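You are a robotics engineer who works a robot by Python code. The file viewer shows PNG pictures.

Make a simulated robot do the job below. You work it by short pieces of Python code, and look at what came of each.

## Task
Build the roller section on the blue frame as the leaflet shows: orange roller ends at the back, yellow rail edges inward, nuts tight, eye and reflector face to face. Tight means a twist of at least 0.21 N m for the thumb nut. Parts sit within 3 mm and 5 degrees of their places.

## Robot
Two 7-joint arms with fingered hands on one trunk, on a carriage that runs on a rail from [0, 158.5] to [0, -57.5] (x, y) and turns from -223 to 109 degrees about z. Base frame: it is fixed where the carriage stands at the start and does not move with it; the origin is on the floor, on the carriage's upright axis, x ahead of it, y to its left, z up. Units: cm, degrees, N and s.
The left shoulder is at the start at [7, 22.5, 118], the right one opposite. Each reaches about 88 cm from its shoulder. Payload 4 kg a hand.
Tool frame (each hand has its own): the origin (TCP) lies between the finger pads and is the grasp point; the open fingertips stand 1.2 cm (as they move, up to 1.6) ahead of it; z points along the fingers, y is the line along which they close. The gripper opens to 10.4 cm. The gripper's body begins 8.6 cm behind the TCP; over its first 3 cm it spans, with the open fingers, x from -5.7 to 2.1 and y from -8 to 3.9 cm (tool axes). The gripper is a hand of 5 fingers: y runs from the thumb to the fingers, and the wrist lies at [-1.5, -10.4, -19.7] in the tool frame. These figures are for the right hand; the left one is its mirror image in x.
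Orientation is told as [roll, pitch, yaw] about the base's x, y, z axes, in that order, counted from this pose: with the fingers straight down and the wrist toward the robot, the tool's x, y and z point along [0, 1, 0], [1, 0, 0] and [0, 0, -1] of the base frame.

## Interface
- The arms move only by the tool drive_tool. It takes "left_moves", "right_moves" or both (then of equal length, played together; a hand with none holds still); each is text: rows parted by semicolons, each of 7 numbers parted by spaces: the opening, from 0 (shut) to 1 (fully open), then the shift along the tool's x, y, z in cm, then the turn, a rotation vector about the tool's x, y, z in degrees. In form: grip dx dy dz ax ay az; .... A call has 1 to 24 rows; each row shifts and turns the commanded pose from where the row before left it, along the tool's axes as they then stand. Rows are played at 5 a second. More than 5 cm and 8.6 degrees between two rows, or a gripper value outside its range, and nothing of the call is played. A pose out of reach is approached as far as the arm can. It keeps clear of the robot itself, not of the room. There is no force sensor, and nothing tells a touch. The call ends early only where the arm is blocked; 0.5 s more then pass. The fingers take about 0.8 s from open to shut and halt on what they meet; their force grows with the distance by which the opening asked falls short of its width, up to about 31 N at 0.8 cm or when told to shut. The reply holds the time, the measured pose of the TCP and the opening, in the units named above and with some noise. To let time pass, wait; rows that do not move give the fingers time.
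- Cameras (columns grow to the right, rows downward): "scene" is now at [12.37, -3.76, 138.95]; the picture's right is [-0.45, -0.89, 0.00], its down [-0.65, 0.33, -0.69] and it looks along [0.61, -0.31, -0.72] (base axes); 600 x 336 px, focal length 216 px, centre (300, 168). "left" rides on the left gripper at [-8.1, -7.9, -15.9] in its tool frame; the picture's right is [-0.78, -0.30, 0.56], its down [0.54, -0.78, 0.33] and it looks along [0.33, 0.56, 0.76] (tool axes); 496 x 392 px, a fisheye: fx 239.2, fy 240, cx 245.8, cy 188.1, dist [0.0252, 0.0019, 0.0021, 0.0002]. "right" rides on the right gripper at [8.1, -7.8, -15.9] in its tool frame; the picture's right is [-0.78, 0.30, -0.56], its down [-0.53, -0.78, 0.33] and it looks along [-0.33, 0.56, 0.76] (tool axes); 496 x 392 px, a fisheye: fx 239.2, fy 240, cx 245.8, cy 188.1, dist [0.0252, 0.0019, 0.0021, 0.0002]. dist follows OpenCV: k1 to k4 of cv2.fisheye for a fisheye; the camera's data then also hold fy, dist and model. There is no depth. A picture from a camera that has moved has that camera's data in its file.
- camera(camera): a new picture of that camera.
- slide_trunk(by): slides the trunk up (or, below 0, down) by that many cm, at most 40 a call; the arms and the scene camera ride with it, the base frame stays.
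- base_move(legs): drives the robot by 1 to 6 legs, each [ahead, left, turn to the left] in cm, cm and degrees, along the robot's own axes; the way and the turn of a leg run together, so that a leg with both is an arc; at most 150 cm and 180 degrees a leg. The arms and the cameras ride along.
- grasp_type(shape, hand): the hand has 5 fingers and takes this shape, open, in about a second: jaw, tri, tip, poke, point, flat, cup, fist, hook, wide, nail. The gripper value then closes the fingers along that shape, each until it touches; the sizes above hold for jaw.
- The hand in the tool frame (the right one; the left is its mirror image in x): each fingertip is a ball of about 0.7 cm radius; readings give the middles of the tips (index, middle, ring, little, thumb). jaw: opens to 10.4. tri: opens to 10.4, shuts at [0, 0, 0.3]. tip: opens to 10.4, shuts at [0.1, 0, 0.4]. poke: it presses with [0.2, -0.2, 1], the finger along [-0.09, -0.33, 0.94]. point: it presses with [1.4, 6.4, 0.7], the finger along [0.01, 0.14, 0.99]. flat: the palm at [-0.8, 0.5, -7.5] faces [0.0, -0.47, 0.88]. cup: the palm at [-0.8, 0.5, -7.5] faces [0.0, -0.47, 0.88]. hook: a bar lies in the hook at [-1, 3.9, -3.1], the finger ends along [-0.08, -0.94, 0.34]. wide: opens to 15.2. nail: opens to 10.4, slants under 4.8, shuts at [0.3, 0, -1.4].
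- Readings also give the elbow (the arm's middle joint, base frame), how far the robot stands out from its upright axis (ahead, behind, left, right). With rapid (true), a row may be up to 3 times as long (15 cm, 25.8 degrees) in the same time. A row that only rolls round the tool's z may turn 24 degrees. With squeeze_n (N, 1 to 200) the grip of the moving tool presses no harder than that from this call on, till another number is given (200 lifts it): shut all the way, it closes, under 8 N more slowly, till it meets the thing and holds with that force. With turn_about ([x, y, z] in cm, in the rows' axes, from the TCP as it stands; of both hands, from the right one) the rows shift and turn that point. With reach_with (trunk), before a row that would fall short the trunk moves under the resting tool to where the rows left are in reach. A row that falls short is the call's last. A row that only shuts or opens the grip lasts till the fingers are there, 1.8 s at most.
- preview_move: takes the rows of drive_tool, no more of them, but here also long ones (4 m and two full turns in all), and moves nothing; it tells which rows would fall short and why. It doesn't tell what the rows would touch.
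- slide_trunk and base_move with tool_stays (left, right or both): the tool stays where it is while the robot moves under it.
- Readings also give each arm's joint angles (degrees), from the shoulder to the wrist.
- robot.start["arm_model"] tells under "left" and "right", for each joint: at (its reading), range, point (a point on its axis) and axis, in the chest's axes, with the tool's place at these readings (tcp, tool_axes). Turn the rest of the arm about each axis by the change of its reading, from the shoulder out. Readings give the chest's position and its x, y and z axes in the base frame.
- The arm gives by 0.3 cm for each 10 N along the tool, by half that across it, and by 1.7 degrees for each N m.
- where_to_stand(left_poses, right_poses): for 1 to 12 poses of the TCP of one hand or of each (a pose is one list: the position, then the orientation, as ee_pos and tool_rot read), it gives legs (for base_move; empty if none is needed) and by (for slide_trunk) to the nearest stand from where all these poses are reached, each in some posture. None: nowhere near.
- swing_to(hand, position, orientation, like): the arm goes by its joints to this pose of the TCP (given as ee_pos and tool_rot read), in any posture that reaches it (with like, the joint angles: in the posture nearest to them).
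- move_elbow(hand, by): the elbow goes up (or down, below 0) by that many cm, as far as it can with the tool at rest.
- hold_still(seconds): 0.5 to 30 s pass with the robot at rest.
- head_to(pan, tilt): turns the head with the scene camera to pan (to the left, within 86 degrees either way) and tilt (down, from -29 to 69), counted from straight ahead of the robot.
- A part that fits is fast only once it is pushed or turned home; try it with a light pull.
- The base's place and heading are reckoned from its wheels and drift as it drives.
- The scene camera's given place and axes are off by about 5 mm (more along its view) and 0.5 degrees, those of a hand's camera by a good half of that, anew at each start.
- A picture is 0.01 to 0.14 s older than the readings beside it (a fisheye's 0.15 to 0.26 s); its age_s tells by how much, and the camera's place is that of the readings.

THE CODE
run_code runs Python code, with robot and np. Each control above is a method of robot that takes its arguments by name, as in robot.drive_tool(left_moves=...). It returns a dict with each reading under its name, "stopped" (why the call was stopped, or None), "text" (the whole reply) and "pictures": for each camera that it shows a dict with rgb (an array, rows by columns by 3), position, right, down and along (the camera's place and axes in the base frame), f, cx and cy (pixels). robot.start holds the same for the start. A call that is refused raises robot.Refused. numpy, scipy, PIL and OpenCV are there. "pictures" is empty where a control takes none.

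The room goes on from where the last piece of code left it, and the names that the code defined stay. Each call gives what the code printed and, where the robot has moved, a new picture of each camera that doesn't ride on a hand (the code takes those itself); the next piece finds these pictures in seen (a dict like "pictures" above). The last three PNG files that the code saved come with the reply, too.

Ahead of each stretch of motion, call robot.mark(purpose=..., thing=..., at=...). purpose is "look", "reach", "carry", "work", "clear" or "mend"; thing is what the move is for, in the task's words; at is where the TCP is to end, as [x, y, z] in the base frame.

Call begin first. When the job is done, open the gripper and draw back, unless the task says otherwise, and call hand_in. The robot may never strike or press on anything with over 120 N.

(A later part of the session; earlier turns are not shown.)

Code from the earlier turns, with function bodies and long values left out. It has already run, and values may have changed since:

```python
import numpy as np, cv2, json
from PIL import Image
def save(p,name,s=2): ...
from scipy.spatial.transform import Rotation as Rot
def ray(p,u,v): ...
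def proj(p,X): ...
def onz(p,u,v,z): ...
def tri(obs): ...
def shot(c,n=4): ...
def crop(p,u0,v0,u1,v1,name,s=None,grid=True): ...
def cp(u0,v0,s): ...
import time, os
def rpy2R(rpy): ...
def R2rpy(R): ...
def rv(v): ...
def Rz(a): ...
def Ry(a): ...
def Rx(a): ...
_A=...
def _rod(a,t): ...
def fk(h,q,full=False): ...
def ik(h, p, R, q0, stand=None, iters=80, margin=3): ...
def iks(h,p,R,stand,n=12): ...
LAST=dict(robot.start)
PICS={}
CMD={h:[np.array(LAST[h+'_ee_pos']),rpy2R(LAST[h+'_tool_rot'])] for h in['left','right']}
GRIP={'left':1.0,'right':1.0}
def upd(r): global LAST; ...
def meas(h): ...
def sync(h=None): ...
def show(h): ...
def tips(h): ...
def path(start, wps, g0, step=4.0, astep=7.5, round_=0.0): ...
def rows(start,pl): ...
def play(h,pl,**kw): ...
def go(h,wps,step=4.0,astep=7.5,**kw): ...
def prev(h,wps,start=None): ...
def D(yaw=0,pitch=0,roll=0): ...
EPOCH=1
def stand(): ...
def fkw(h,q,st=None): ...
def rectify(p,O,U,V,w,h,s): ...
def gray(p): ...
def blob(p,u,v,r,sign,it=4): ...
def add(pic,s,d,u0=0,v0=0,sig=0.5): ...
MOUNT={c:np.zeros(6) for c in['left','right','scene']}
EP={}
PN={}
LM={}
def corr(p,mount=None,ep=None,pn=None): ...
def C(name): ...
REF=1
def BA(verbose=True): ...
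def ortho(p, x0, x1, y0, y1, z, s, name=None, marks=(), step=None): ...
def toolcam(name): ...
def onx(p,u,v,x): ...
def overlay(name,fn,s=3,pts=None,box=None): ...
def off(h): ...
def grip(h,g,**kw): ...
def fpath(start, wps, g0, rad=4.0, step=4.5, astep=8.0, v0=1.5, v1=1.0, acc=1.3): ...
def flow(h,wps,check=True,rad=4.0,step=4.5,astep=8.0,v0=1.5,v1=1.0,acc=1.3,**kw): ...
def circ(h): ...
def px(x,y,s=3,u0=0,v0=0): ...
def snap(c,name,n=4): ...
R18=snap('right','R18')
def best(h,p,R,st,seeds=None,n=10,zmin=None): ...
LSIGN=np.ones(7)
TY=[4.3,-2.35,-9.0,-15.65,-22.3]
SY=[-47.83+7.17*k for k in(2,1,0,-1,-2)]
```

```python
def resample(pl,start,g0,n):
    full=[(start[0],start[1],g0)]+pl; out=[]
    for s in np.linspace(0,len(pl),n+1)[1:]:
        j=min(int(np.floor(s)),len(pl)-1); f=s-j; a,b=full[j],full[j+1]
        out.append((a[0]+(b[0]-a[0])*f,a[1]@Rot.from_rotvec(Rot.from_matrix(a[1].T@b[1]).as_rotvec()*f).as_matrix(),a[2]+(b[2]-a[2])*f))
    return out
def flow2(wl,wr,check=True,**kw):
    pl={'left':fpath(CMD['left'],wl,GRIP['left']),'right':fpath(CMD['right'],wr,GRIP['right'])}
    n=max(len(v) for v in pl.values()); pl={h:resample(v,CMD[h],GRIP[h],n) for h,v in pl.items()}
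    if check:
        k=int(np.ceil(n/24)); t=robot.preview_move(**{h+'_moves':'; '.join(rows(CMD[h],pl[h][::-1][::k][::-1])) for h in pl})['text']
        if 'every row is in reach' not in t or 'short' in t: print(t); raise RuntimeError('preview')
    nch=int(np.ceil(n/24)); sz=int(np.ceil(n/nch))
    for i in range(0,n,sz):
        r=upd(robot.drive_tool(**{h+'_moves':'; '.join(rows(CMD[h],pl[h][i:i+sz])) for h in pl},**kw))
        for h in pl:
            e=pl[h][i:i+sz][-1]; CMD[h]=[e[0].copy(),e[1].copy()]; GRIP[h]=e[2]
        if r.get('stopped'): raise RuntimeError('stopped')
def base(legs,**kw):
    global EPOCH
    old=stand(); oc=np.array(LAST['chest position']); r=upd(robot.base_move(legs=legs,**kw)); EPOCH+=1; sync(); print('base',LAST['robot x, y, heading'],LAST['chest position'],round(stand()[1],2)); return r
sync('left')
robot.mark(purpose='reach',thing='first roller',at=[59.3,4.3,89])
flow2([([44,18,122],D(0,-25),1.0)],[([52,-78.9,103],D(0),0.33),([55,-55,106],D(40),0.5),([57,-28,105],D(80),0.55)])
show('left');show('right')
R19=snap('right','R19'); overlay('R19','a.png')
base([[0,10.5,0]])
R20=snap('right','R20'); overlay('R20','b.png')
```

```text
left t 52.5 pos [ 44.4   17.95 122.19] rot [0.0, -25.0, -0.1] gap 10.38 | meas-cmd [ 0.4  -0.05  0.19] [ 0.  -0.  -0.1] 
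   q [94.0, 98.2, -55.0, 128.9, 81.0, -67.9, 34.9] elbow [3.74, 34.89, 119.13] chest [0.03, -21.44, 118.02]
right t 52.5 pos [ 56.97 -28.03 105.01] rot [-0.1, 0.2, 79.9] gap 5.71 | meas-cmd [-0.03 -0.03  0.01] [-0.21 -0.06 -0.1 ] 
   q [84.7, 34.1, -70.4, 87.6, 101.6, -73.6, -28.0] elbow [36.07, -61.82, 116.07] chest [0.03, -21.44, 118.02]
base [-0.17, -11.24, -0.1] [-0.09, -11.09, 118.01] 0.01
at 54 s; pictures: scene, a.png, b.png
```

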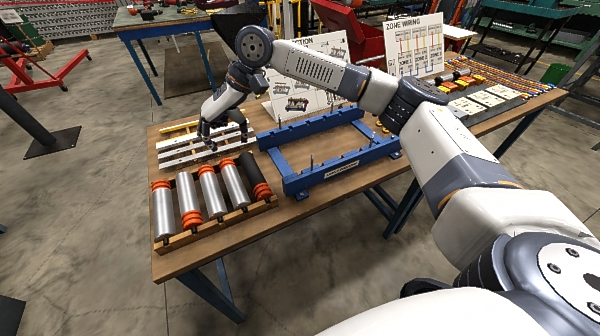

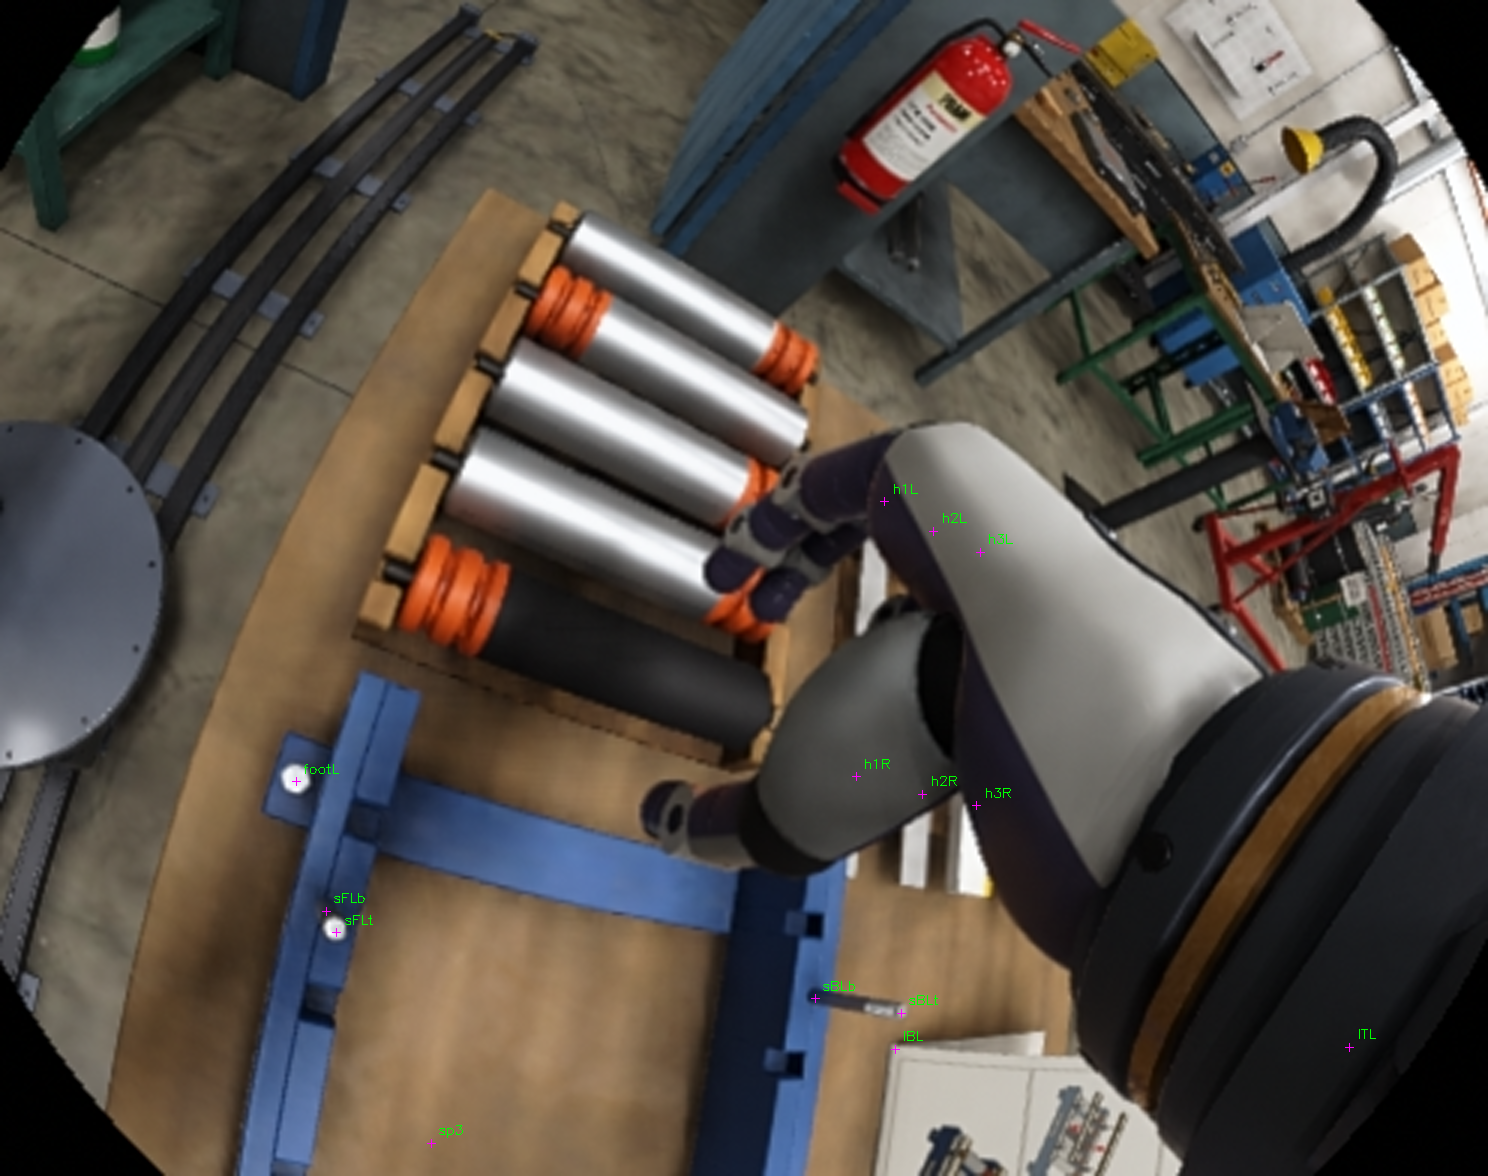

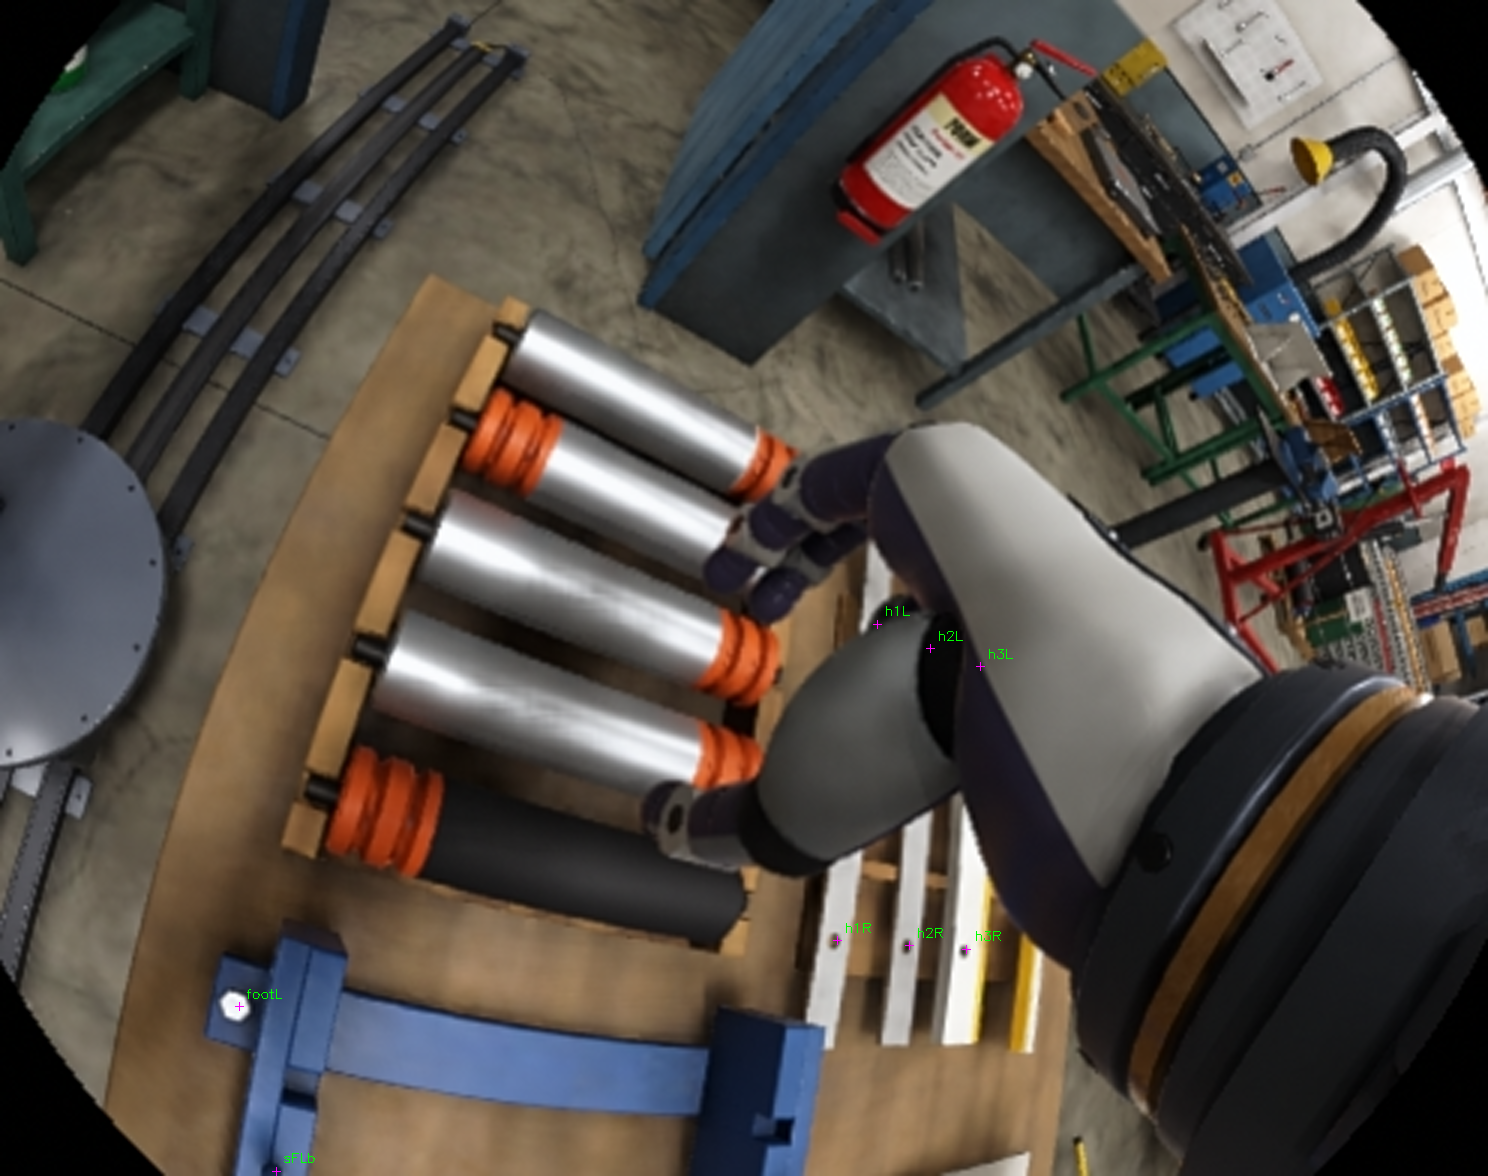

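```python
add('R19',3,dict(footL=(295,779,7),sFLt=(335,929,5),sBLt=(900,1011),sBLb=(814,997),lBL=(895,1046)))
add('R20',3,dict(footL=(234,1006,7),h1R=(834,941,-3),h2R=(907,947,-3),h3R=(964,951,-3)))
add('R17',3,dict(pinF=(320,414),footR=(324,690,12),n1=(764,394,-6),n2=(712,468,-6)))
BA(False); print(EP,MOUNT['right'])
# ---- generic edge machinery
HM=np.zeros((392,496),np.uint8)
cv2.fillPoly(HM,[(np.array([(680,590),(715,520),(770,455),(890,415),(985,412),(1275,655),(1340,645),(1488,690),(1488,1176),(1150,1176),(1060,1050),(1060,975),(990,930),(945,815),(800,885),(650,850),(630,780),(660,690),(670,640)])/3).astype(np.int32)],1)
yy,xx=np.mgrid[:392,:496]; HM[np.hypot(xx-245.8,yy-188.1)>262]=1; HM[:4]=1;HM[-4:]=1;HM[:,:4]=1;HM[:,-4:]=1
def hmask(p):
    if p['cam']=='right': return HM
    if p['cam']=='left': return HM[:,::-1]
    m=np.zeros(p['rgb'].shape[:2],np.uint8); m[:4]=1;m[-4:]=1;m[:,:4]=1;m[:,-4:]=1; return m
def occl(o,X,boxes,cyls=(),eps=0.06):
    d=X-o; L=np.linalg.norm(d,axis=1); d=d/L[:,None]; hid=np.zeros(len(X),bool)
    for b in boxes:
        lo,hi=np.array(b[0])+eps*.5,np.array(b[1])-eps*.5
        with np.errstate(divide='ignore',invalid='ignore'):
            t1=(lo-o)/d; t2=(hi-o)/d
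        tn=np.nanmax(np.minimum(t1,t2),1); tf=np.nanmin(np.maximum(t1,t2),1)
        hid|=(tn<tf)&(tn<L-eps)&(tf>0)
    for a,b,r in cyls:
        a=np.array(a,float);b=np.array(b,float);ax=b-a;ln=np.linalg.norm(ax);ax/=ln
        w=o-a; dp=d-np.outer(d@ax,ax); wp=w-(w@ax)*ax
        A=(dp**2).sum(1)+1e-12;B=dp@wp;Cc=wp@wp-(r-eps*.5)**2; disc=B*B-A*Cc; sq=np.sqrt(np.maximum(disc,0))
        t1=(-B-sq)/A;t2=(-B+sq)/A
        with np.errstate(divide='ignore',invalid='ignore'):
            s1=(0+eps*.5-w@ax)/(d@ax); s2=(ln-eps*.5-w@ax)/(d@ax)
        tn=np.maximum(t1,np.minimum(s1,s2)); tf=np.minimum(t2,np.maximum(s1,s2))
        hid|=(disc>0)&(tn<tf)&(tn<L-eps)&(tf>0)
    return hid
def seg(a,b,n,m=0.12):
    a=np.array(a,float);b=np.array(b,float); s=np.linspace(m,1-m,n)[:,None] if n>1 else np.array([[.5]])
    return a+(b-a)*s,np.tile((b-a)/np.linalg.norm(b-a),(n,1))
def sil(a,b,r,o,n,m=0.1,sides=(1,-1)):
    a=np.array(a,float);b=np.array(b,float);ax=(b-a)/np.linalg.norm(b-a); w=o-a; w=w-(w@ax)*ax; dd=np.linalg.norm(w); e1=w/dd; e2=np.cross(ax,e1)
    c=min(r/dd,.99); return [seg(a+r*(c*e1+sg*np.sqrt(1-c*c)*e2),b+r*(c*e1+sg*np.sqrt(1-c*c)*e2),n,m) for sg in sides]
def ring(c,ax,r,n,a0=0,a1=360):
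    ax=np.array(ax,float);ax/=np.linalg.norm(ax); e1=np.cross(ax,[0,1,0] if abs(ax[1])<.9 else [1,0,0]); e1/=np.linalg.norm(e1); e2=np.cross(ax,e1)
    t=np.radians(a0+(a1-a0)*(np.arange(n)+.5)/n)[:,None]; return np.array(c)+r*(np.cos(t)*e1+np.sin(t)*e2),-np.sin(t)*e1+np.cos(t)*e2
def cat(l): return np.concatenate([a for a,b in l]),np.concatenate([b for a,b in l])
def search(p,X,Tn,ok,rad=3.0,thr=5,mask=True):
    uv=proj(p,X); t=proj(p,X+0.05*Tn)-uv; tl=np.linalg.norm(t,axis=1); t/=tl[:,None]+1e-9; nrm=np.stack([-t[:,1],t[:,0]],1)
    H,W=p['rgb'].shape[:2]; ok=ok&(uv[:,0]>3)&(uv[:,0]<W-4)&(uv[:,1]>3)&(uv[:,1]<H-4)&((X-p['position'])@p['along']>0)
    ui=np.clip(np.round(uv).astype(int),0,[W-1,H-1])
    if mask is True: ok&=hmask(p)[ui[:,1],ui[:,0]]==0
    elif mask is not None: ok&=mask[ui[:,1],ui[:,0]]==0
    s=np.arange(-rad-1,rad+1.01,.25); k=np.array([-1.5,-.75,0,.75,1.5])
    G=uv[:,None,None,:]+s[None,:,None,None]*nrm[:,None,None,:]+k[None,None,:,None]*t[:,None,None,:]
    G=np.nan_to_num(G).reshape(len(X),-1,2).astype(np.float32)
    I=cv2.remap(p['rgb'].astype(np.float32),G[...,0],G[...,1],cv2.INTER_CUBIC,borderMode=cv2.BORDER_REPLICATE).reshape(len(X),len(s),len(k),3).mean(2)
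    g=np.linalg.norm(I[:,4:]-I[:,:-4],axis=2); ss=s[2:-2]
    pk=(g[:,1:-1]>=g[:,:-2])&(g[:,1:-1]>g[:,2:]); sc=g[:,1:-1]*pk*np.exp(-.5*(ss[1:-1]/(rad*.6))**2)
    j=sc.argmax(1)+1; i=np.arange(len(X)); a,b,c=g[i,j-1],g[i,j],g[i,j+1]
    d=ss[j]+.25*.5*(a-c)/np.minimum(a-2*b+c,-1e-6); ok&=(b>thr)&(sc.max(1)>0)
    return uv+d[:,None]*nrm,nrm,ok,b
FP=dict(xc=61.15,yc=-47.83,zt=92.7,yaw=0.,wi=10.03,wm=11.4,wo=12.6,yl=19.7,yr=-26.8,pitch=7.17,sw=1.42,sd=1.2,ey=-24.95,ew=.7,c1=15.3,c2=-22.65,cw=2.0,cz=86.3,cx=15.0,sx=11.35,sy=10.77,sr=.35,sz=98.5,tab=85.4,tx=42.4)
def fmodel(F,o):
    B=Rz(F['yaw']); c=np.array([F['xc'],F['yc'],0]); ol=B.T@(o-c); zt=F['zt']; E=[]; boxes=[]; cyls=[]
    sl=[(k*F['pitch']+F['sw']/2,k*F['pitch']-F['sw']/2) for k in(2,1,0,-1,-2)]+[(F['ey']+F['ew']/2,F['ey']-F['ew']/2)]
    ys=[F['yl']]+[y for s in sl for y in s]+[F['yr']]
    for sg in(-1,1):
        wi,wm,wo=sg*F['wi'],sg*F['wm'],sg*F['wo']
        E.append(seg([wo,F['yl'],zt],[wo,F['yr'],zt],24,.02))
        for a,b in zip(ys[::2],ys[1::2]):
            E.append(seg([wi,a,zt],[wi,b,zt],4 if a!=ys[-2] else 2,.2)); boxes.append(([min(wi,wm),b,F['cz']],[max(wi,wm),a,zt]))
        for y in ys: E.append(seg([wi,y,zt],[wm,y,zt],2,.33))
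        for y in(F['yl'],F['yr']):
            E.append(seg([wo,y,zt],[wm,y,zt],2,.33))
            for w in(wi,wo): E.append(seg([w,y,zt],[w,y,F['cz']],4,.15))
        for a,b in sl[:5]:
            E.append(seg([wm,a,zt],[wm,b,zt],2,.33)); E.append(seg([wi,a,zt-F['sd']],[wi,b,zt-F['sd']],1))
        boxes.append(([min(wo,wm),F['yr'],F['cz']],[max(wo,wm),F['yl'],zt])); boxes.append(([min(wi,wm),F['ey']+1,F['cz']],[max(wi,wm),F['yl'],zt-F['sd']]))
        for sy in(-1,1):
            a=[sg*F['sx'],sy*F['sy'],zt];b=[sg*F['sx'],sy*F['sy'],F['sz']]
            E+=sil(a,b,F['sr'],ol,5,.12); cyls.append((a,b,F['sr']))
    for cy in(F['c1'],F['c2']):
        for y in(cy-F['cw'],cy+F['cw']):
            if (ol[1]-y)*(y-cy)<0: E.append(seg([-F['wi'],y,F['cz']],[F['wi'],y,F['cz']],8,.08))
    E.append(seg([F['tx']-F['xc'],45,F['tab']],[F['tx']-F['xc'],-45,F['tab']],16,.02))
    X,Tn=cat(E); return X@B.T+c,Tn@B.T,(ol,X,boxes,cyls)
def drawfit(p,X,res,fn,s=3,box=None):
    u0,v0,u1,v1=box or (0,0,p['rgb'].shape[1],p['rgb'].shape[0])
    im=cv2.resize(p['rgb'][v0:v1,u0:u1],None,fx=s,fy=s,interpolation=cv2.INTER_CUBIC); m,nrm,ok=res[:3]; uv=proj(p,X)
    for a,b,k in zip(uv,m,ok):
        if k:
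            A=tuple(np.round(((a-[u0,v0]+.5)*s-.5)*16).astype(int)); Bb=tuple(np.round(((b-[u0,v0]+.5)*s-.5)*16).astype(int))
            cv2.line(im,A,Bb,(255,0,0),1,cv2.LINE_AA,4); cv2.circle(im,A,22,(0,255,0),-1,cv2.LINE_AA,4)
    Image.fromarray(im).save(fn)
for nm,fn in[('R3','a.png'),('R9','b.png'),('R14','c.png')]:
    p=C(nm); X,Tn,oc=fmodel(FP,p['position']); res=search(p,X,Tn,~occl(*oc)); drawfit(p,X,res,fn); print(nm,res[2].sum())
```

```text
{0: array([ 0.01410319, -0.0407372 ,  0.02235763]), 1: array([0., 0., 0.]), 2: array([ 0.07303611, -0.02456791,  0.1295784 ])} [ 0.22673251  0.23938081 -0.18474547 -0.08791332  0.19542003  0.31570804]
R3 223
R9 128
R14 100
at 54 s; pictures: a.png, b.png, c.png
```

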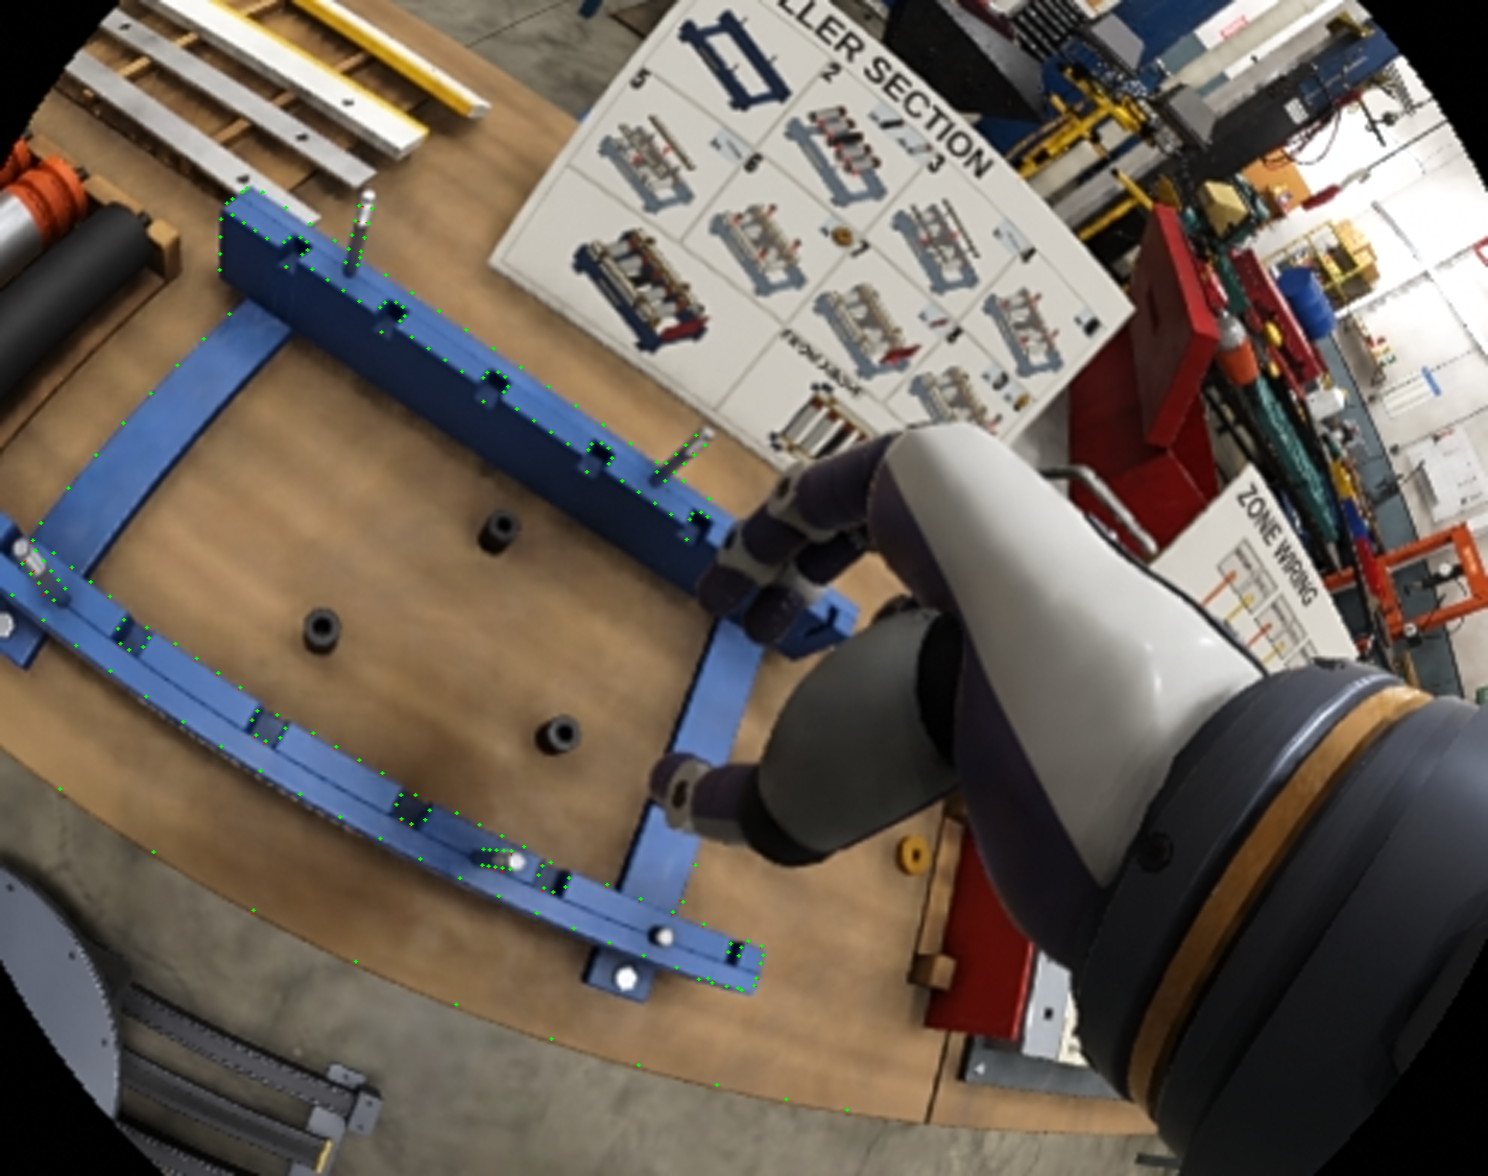

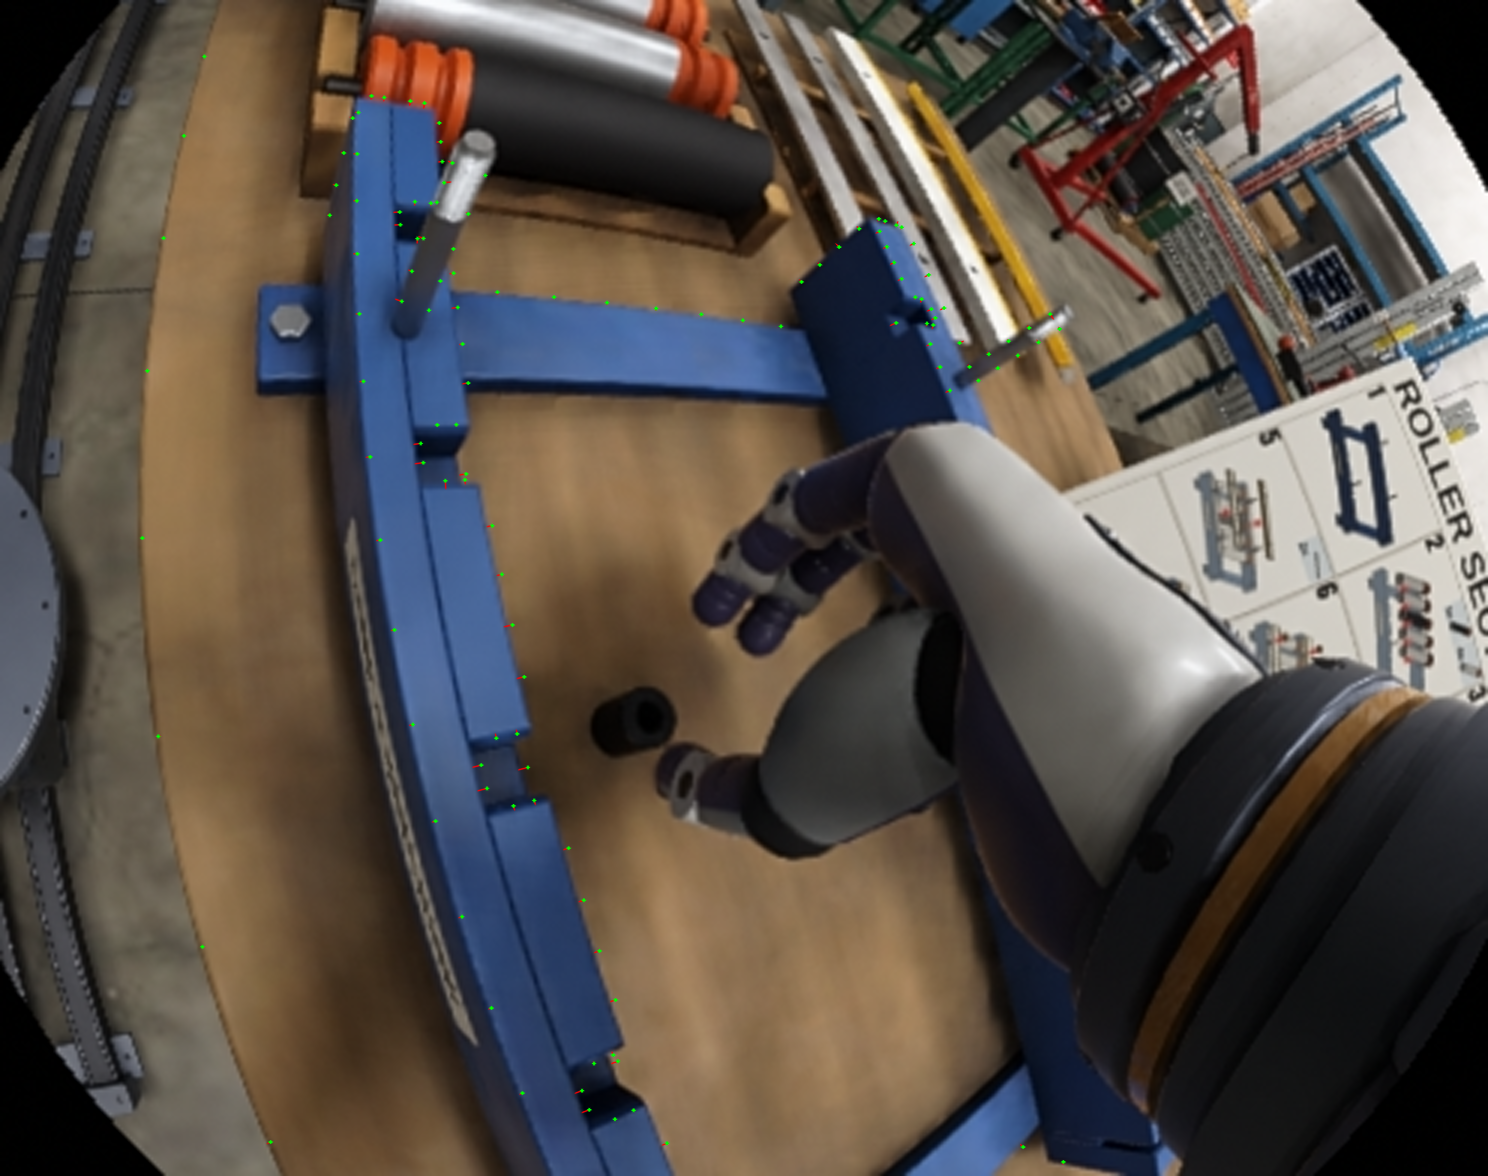

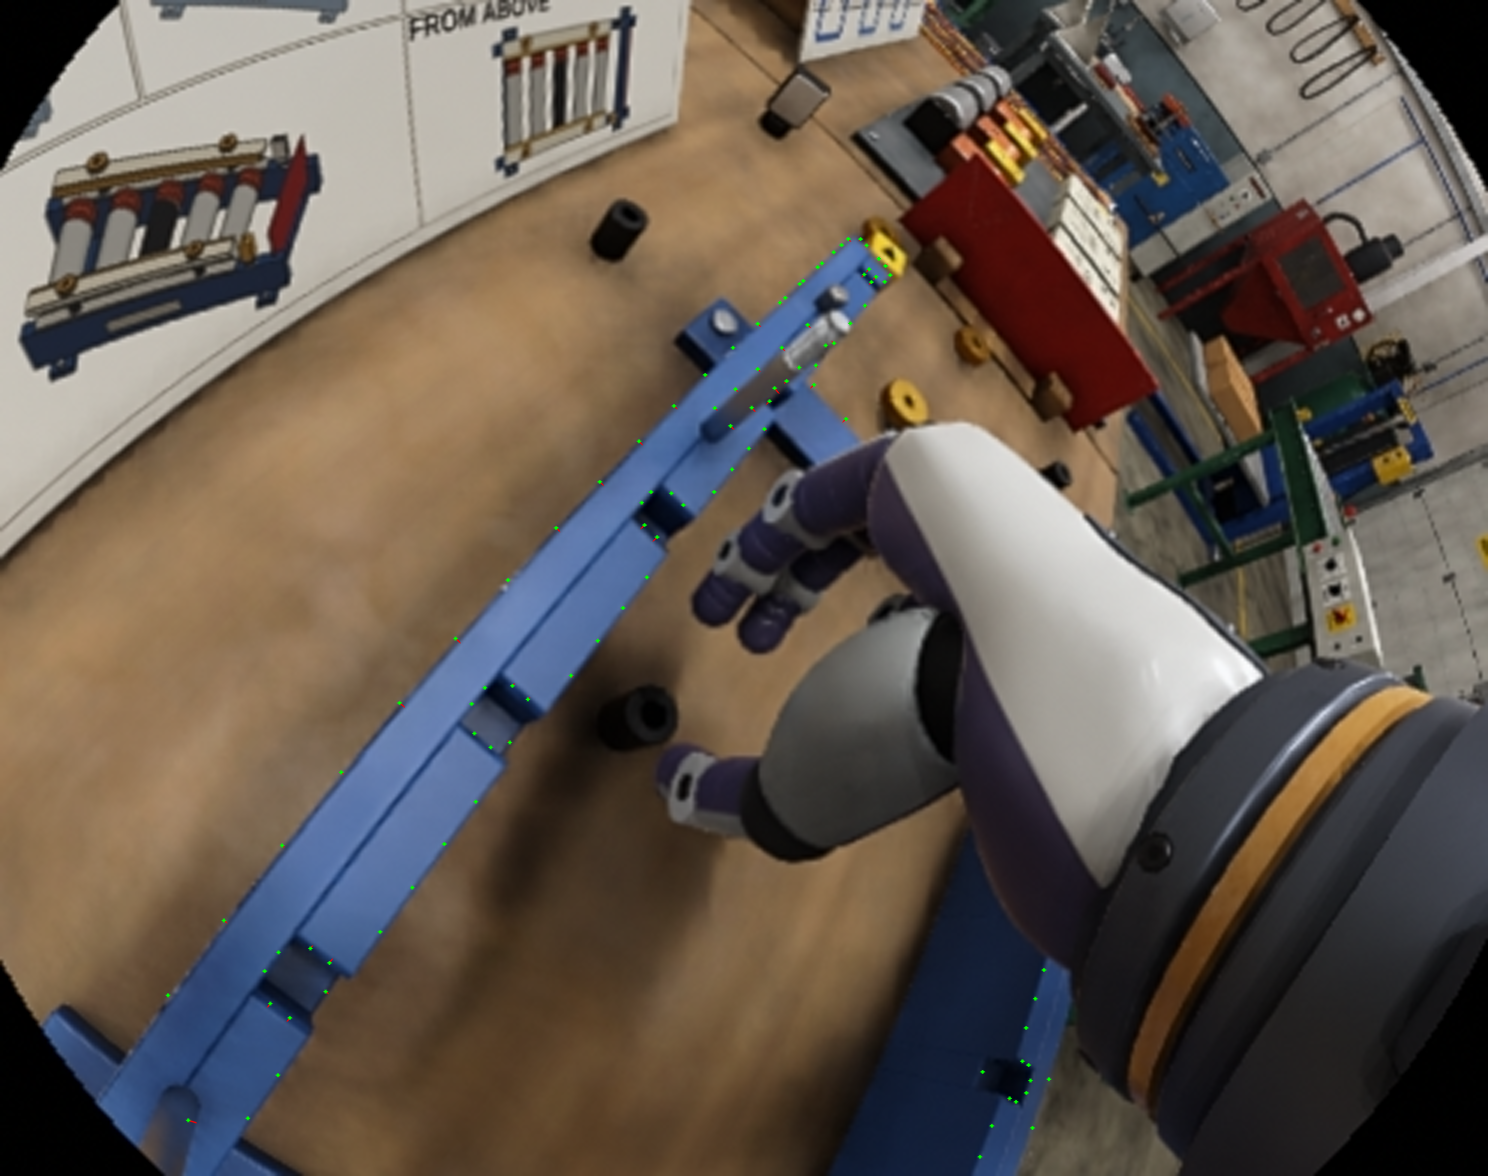

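```python
def corr(p,mount=None,ep=None,pn=None):
    m=MOUNT[p['cam']] if mount is None else mount
    e=EP.get(p['epoch'],np.zeros(3)) if ep is None else ep
    Rc=np.stack([p['right'],p['down'],p['along']],1); U,_,Vt=np.linalg.svd(Rc); Rc=U@Vt
    pos=np.array(p['position'])+Rc@m[:3]; Rc=Rc@rv(m[3:])
    if pn is not None:
        t=np.array(p['read'][p['cam']+'_ee_pos']) if p['cam']!='scene' else pos
        Q=rv(pn[3:]); pos=Q@(pos-t)+t+pn[:3]; Rc=Q@Rc
    c=np.array([0,p['read']['chest position'][1],0]); B=Rz(e[2])
    pos=B@(pos-c)+c+[e[0],e[1],0]; Rc=B@Rc
    q=dict(p); q.update(position=pos,right=Rc[:,0],down=Rc[:,1],along=Rc[:,2]); return q
PSIG=np.array([.07,.07,.07,.13,.13,.13])
def joint(names,fk_keys,iters=4,rads=(4,3,2.5,2,2,2)):
    eps=sorted({PICS[n]['epoch'] for n in names}-{REF}); nF=len(fk_keys); cams=sorted({PICS[n]['cam'] for n in names})
    nx=nF+6*len(cams)+3*len(eps)+6*len(names); iM={c:nF+6*i for i,c in enumerate(cams)}; iE={e:nF+6*len(cams)+3*i for i,e in enumerate(eps)}; i0=nF+6*len(cams)+3*len(eps)
    for it in range(iters):
        H=np.zeros((nx,nx)); g=np.zeros(nx); info={}
        for k,n in enumerate(names):
            P_=PICS[n]; pn=PN.setdefault(n,np.zeros(6)); e=EP.setdefault(P_['epoch'],np.zeros(3)); m=MOUNT[P_['cam']]
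            p=corr(P_,m,e,pn); X,Tn,oc=fmodel(FP,p['position']); mm,nrm,ok,b=search(p,X,Tn,~occl(*oc),rads[it])
            mm,nrm=mm[ok],nrm[ok]; rs=lambda p,X:((proj(p,X[ok])-mm)*nrm).sum(1); r=rs(p,X); J=np.zeros((len(r),nx)); h=1e-3
            for j,key in enumerate(fk_keys): J[:,j]=(rs(p,fmodel({**FP,key:FP[key]+h},p['position'])[0])-r)/h
            for j in range(6):
                d=np.eye(6)[j]*h; J[:,iM[P_['cam']]+j]=(rs(corr(P_,m+d,e,pn),X)-r)/h; J[:,i0+6*k+j]=(rs(corr(P_,m,e,pn+d),X)-r)/h
            if P_['epoch'] in iE:
                for j in range(3): J[:,iE[P_['epoch']]+j]=(rs(corr(P_,m,e+np.eye(3)[j]*h,pn),X)-r)/h
            dist=np.linalg.norm(X[ok]-p['position'],axis=1); sg=np.hypot(.35,.03*240/dist)
            w=1/sg**2/(1+(r/(sg*(3 if it==0 else 1.5)))**2); H+=J.T@(J*w[:,None]); g+=J.T@(w*r); info[n]=(len(r),np.median(np.abs(r)))
            s=slice(i0+6*k,i0+6*k+6); H[s,s]+=np.diag(1/PSIG**2); g[s]+=pn/PSIG**2
        for c in cams:
            s=slice(iM[c],iM[c]+6); sg=np.array([.3,.3,.4,.3,.3,.3])*(1.7 if c=='scene' else 1); H[s,s]+=np.diag(1/sg**2); g[s]+=MOUNT[c]/sg**2
        for e in eps:
            s=slice(iE[e],iE[e]+3); sg=np.array([.2,.6,.3]); H[s,s]+=np.diag(1/sg**2); g[s]+=EP[e]/sg**2
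        H[:nF,:nF]+=np.eye(nF)*1.0
        dx=-np.linalg.solve(H,g)
        for j,key in enumerate(fk_keys): FP[key]+=dx[j]
        for c in cams: MOUNT[c]=MOUNT[c]+dx[iM[c]:iM[c]+6]
        for e in eps: EP[e]=EP[e]+dx[iE[e]:iE[e]+3]
        for k,n in enumerate(names): PN[n]=PN[n]+dx[i0+6*k:i0+6*k+6]
    sd=np.sqrt(np.diag(np.linalg.inv(H)))
    print({k:(round(FP[k],2),round(sd[j],2)) for j,k in enumerate(fk_keys)})
    for c in cams: print(c,MOUNT[c].round(2),sd[iM[c]:iM[c]+6].round(2))
    for e in eps: print('ep',e,EP[e].round(2),sd[iE[e]:iE[e]+3].round(2))
    for n in names: print(n,info[n][0],info[n][1].round(2),PN[n].round(2),(np.array(PICS[n]['read'][PICS[n]['cam']+'_ee_pos'])-PICS[n]['cmd'][PICS[n]['cam']][0]).round(2) if 'cmd' in PICS[n] and PICS[n]['cam']!='scene' else '')
for n in PN: PN[n]=np.zeros(6)
RN=['R0','R1','R2','R3','R4b','R5','R7','R9','R10','R12','R14','R15','R17','R18','R19','R20']
keys=[k for k in FP if k not in('cx','sz')]
t=time.time(); joint(RN,keys,5); print(time.time()-t)
```

```text
{'xc': (np.float64(61.07), np.float64(0.03)), 'yc': (np.float64(-47.8), np.float64(0.03)), 'zt': (np.float64(92.43), np.float64(0.3)), 'yaw': (np.float64(-0.01), np.float64(0.06)), 'wi': (np.float64(10.08), np.float64(0.01)), 'wm': (np.float64(11.5), np.float64(0.01)), 'wo': (np.float64(12.63), np.float64(0.01)), 'yl': (np.float64(19.81), np.float64(0.02)), 'yr': (np.float64(-26.99), np.float64(0.03)), 'pitch': (np.float64(7.18), np.float64(0.01)), 'sw': (np.float64(1.54), np.float64(0.01)), 'sd': (np.float64(1.35), np.float64(0.02)), 'ey': (np.float64(-25.01), np.float64(0.03)), 'ew': (np.float64(0.68), np.float64(0.02)), 'c1': (np.float64(15.42), np.float64(0.02)), 'c2': (np.float64(-22.55), np.float64(0.02)), 'cw': (np.float64(1.87), np.float64(0.01)), 'cz':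 (np.float64(86.14), np.float64(0.3)), 'sx': (np.float64(11.36), np.float64(0.01)), 'sy': (np.float64(10.78), np.float64(0.01)), 'sr': (np.float64(0.38), np.float64(0.0)), 'tab': (np.float64(84.76), np.float64(0.3)), 'tx': (np.float64(42.2), np.float64(0.03))}
right [ 0.08  0.25 -0.12 -0.06  0.19  0.3 ] [0.17 0.1  0.23 0.05 0.05 0.06]
ep 0 [-0.07 -0.17  0.05] [0.12 0.12 0.11]
ep 2 [0.15 0.12 0.01] [0.09 0.16 0.13]
R0 209 0.13 [-0.01 -0.   -0.01 -0.14 -0.03  0.04] 
R1 270 0.12 [-0.07 -0.13  0.05 -0.05  0.01  0.04] 
R2 217 0.18 [-0.01 -0.01  0.01 -0.24  0.39 -0.02] 
R3 222 0.17 [ 0.06 -0.16 -0.05  0.14 -0.15  0.04] 
R4b 182 0.17 [-0.08  0.09 -0.01  0.05 -0.03 -0.06] 
R5 140 0.16 [ 0.07  0.03 -0.02 -0.01 -0.01  0.07] 
R7 51 1.21 [-0.02  0.14 -0.05  0.11  0.12 -0.09] 
R9 128 0.19 [-0.06 -0.04  0.02  0.07 -0.   -0.05] 
R10 124 0.17 [-0.02  0.12 -0.01  0.01  0.01  0.01] 
R12 62 0.32 [ 0.08  0.08  0.06  0.01 -0.02  0.07] [-0.12 -0.06  0.15]
R14 100 0.36 [-0.    0.02 -0.02 -0.05  0.    0.01] [-0.03 -0.01  0.15]
R15 88 0.32 [ 0.03  0.01  0.04 -0.   -0.01  0.01] [ 0.14 -0.16  0.24]
R17 74 0.22 [ 0.06 -0.05  0.05  0.   -0.05 -0.03] [-0.01  0.    0.13]
R18 68 0.22 [-0.11 -0.02 -0.14  0.   -0.08  0.01] [ 0.1  -0.09  0.18]
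R19 110 0.24 [ 0.06 -0.08  0.09  0.13  0.01 -0.09] [-0.03 -0.03  0.01]
R20 70 0.22 [ 0.02  0.   -0.02 -0.01 -0.01 -0.01] [0. 0. 0.]
11.261942386627197
at 54 s; pictures: none, as the robot has not moved
```

```python
def toolcam(name):
    P_=PICS[name]; h=P_['cam']; tp=np.array(P_['read'][h+'_ee_pos']); R=rpy2R(P_['read'][h+'_tool_rot'])
    q=corr(P_,ep=np.zeros(3)); q.update(position=R.T@(q['position']-tp),right=R.T@q['right'],down=R.T@q['down'],along=R.T@q['along']); return q
tcs=[toolcam(n) for n in RN]; print(np.mean([t['position'] for t in tcs],0),np.std([t['position'] for t in tcs],0))
def ballring(c,r,o,n=40):
    ax=np.array(c)-o; return ring(c,ax,r,n)[0]
ims=[]
for n in['R8','R13','R18','R16']:
    tc=toolcam(n); box=(205,180,275,275); s=7
    im=cv2.resize(np.clip((tc['rgb'][box[1]:box[3],box[0]:box[2]]/255.)**.55*255,0,255).astype(np.uint8),None,fx=s,fy=s,interpolation=cv2.INTER_CUBIC)
    for c in np.array(PICS[n]['read']['right_fingertips'])[[0,1,4]]:
        uv=(proj(tc,ballring(c,.7,tc['position']))-box[:2]+.5)*s-.5; cv2.polylines(im,[np.round(uv*16).astype(np.int32)],True,(0,255,0),1,cv2.LINE_AA,4)
    if n=='R16':
        for z in(0,2.2):
            uv=(proj(tc,ring([-.13,.01,z],[0,0,1],.9,40)[0])-box[:2]+.5)*s-.5; cv2.polylines(im,[np.round(uv*16).astype(np.int32)],True,(255,0,255),1,cv2.LINE_AA,4)
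    ims.append(im)
Image.fromarray(np.vstack([np.hstack(ims[:2]),np.hstack(ims[2:])])).save('a.png')
ortho(C('R20'),42,76,-30,12,88.0,30,'b.png',step=2); ortho(C('R19'),42,76,-30,12,88.0,30,'c.png',step=2);
```

```text
[  7.96200238  -7.99645988 -16.01191143] [0.13474377 0.0992446  0.06344242]
at 54 s; pictures: a.png, b.png, c.png
```

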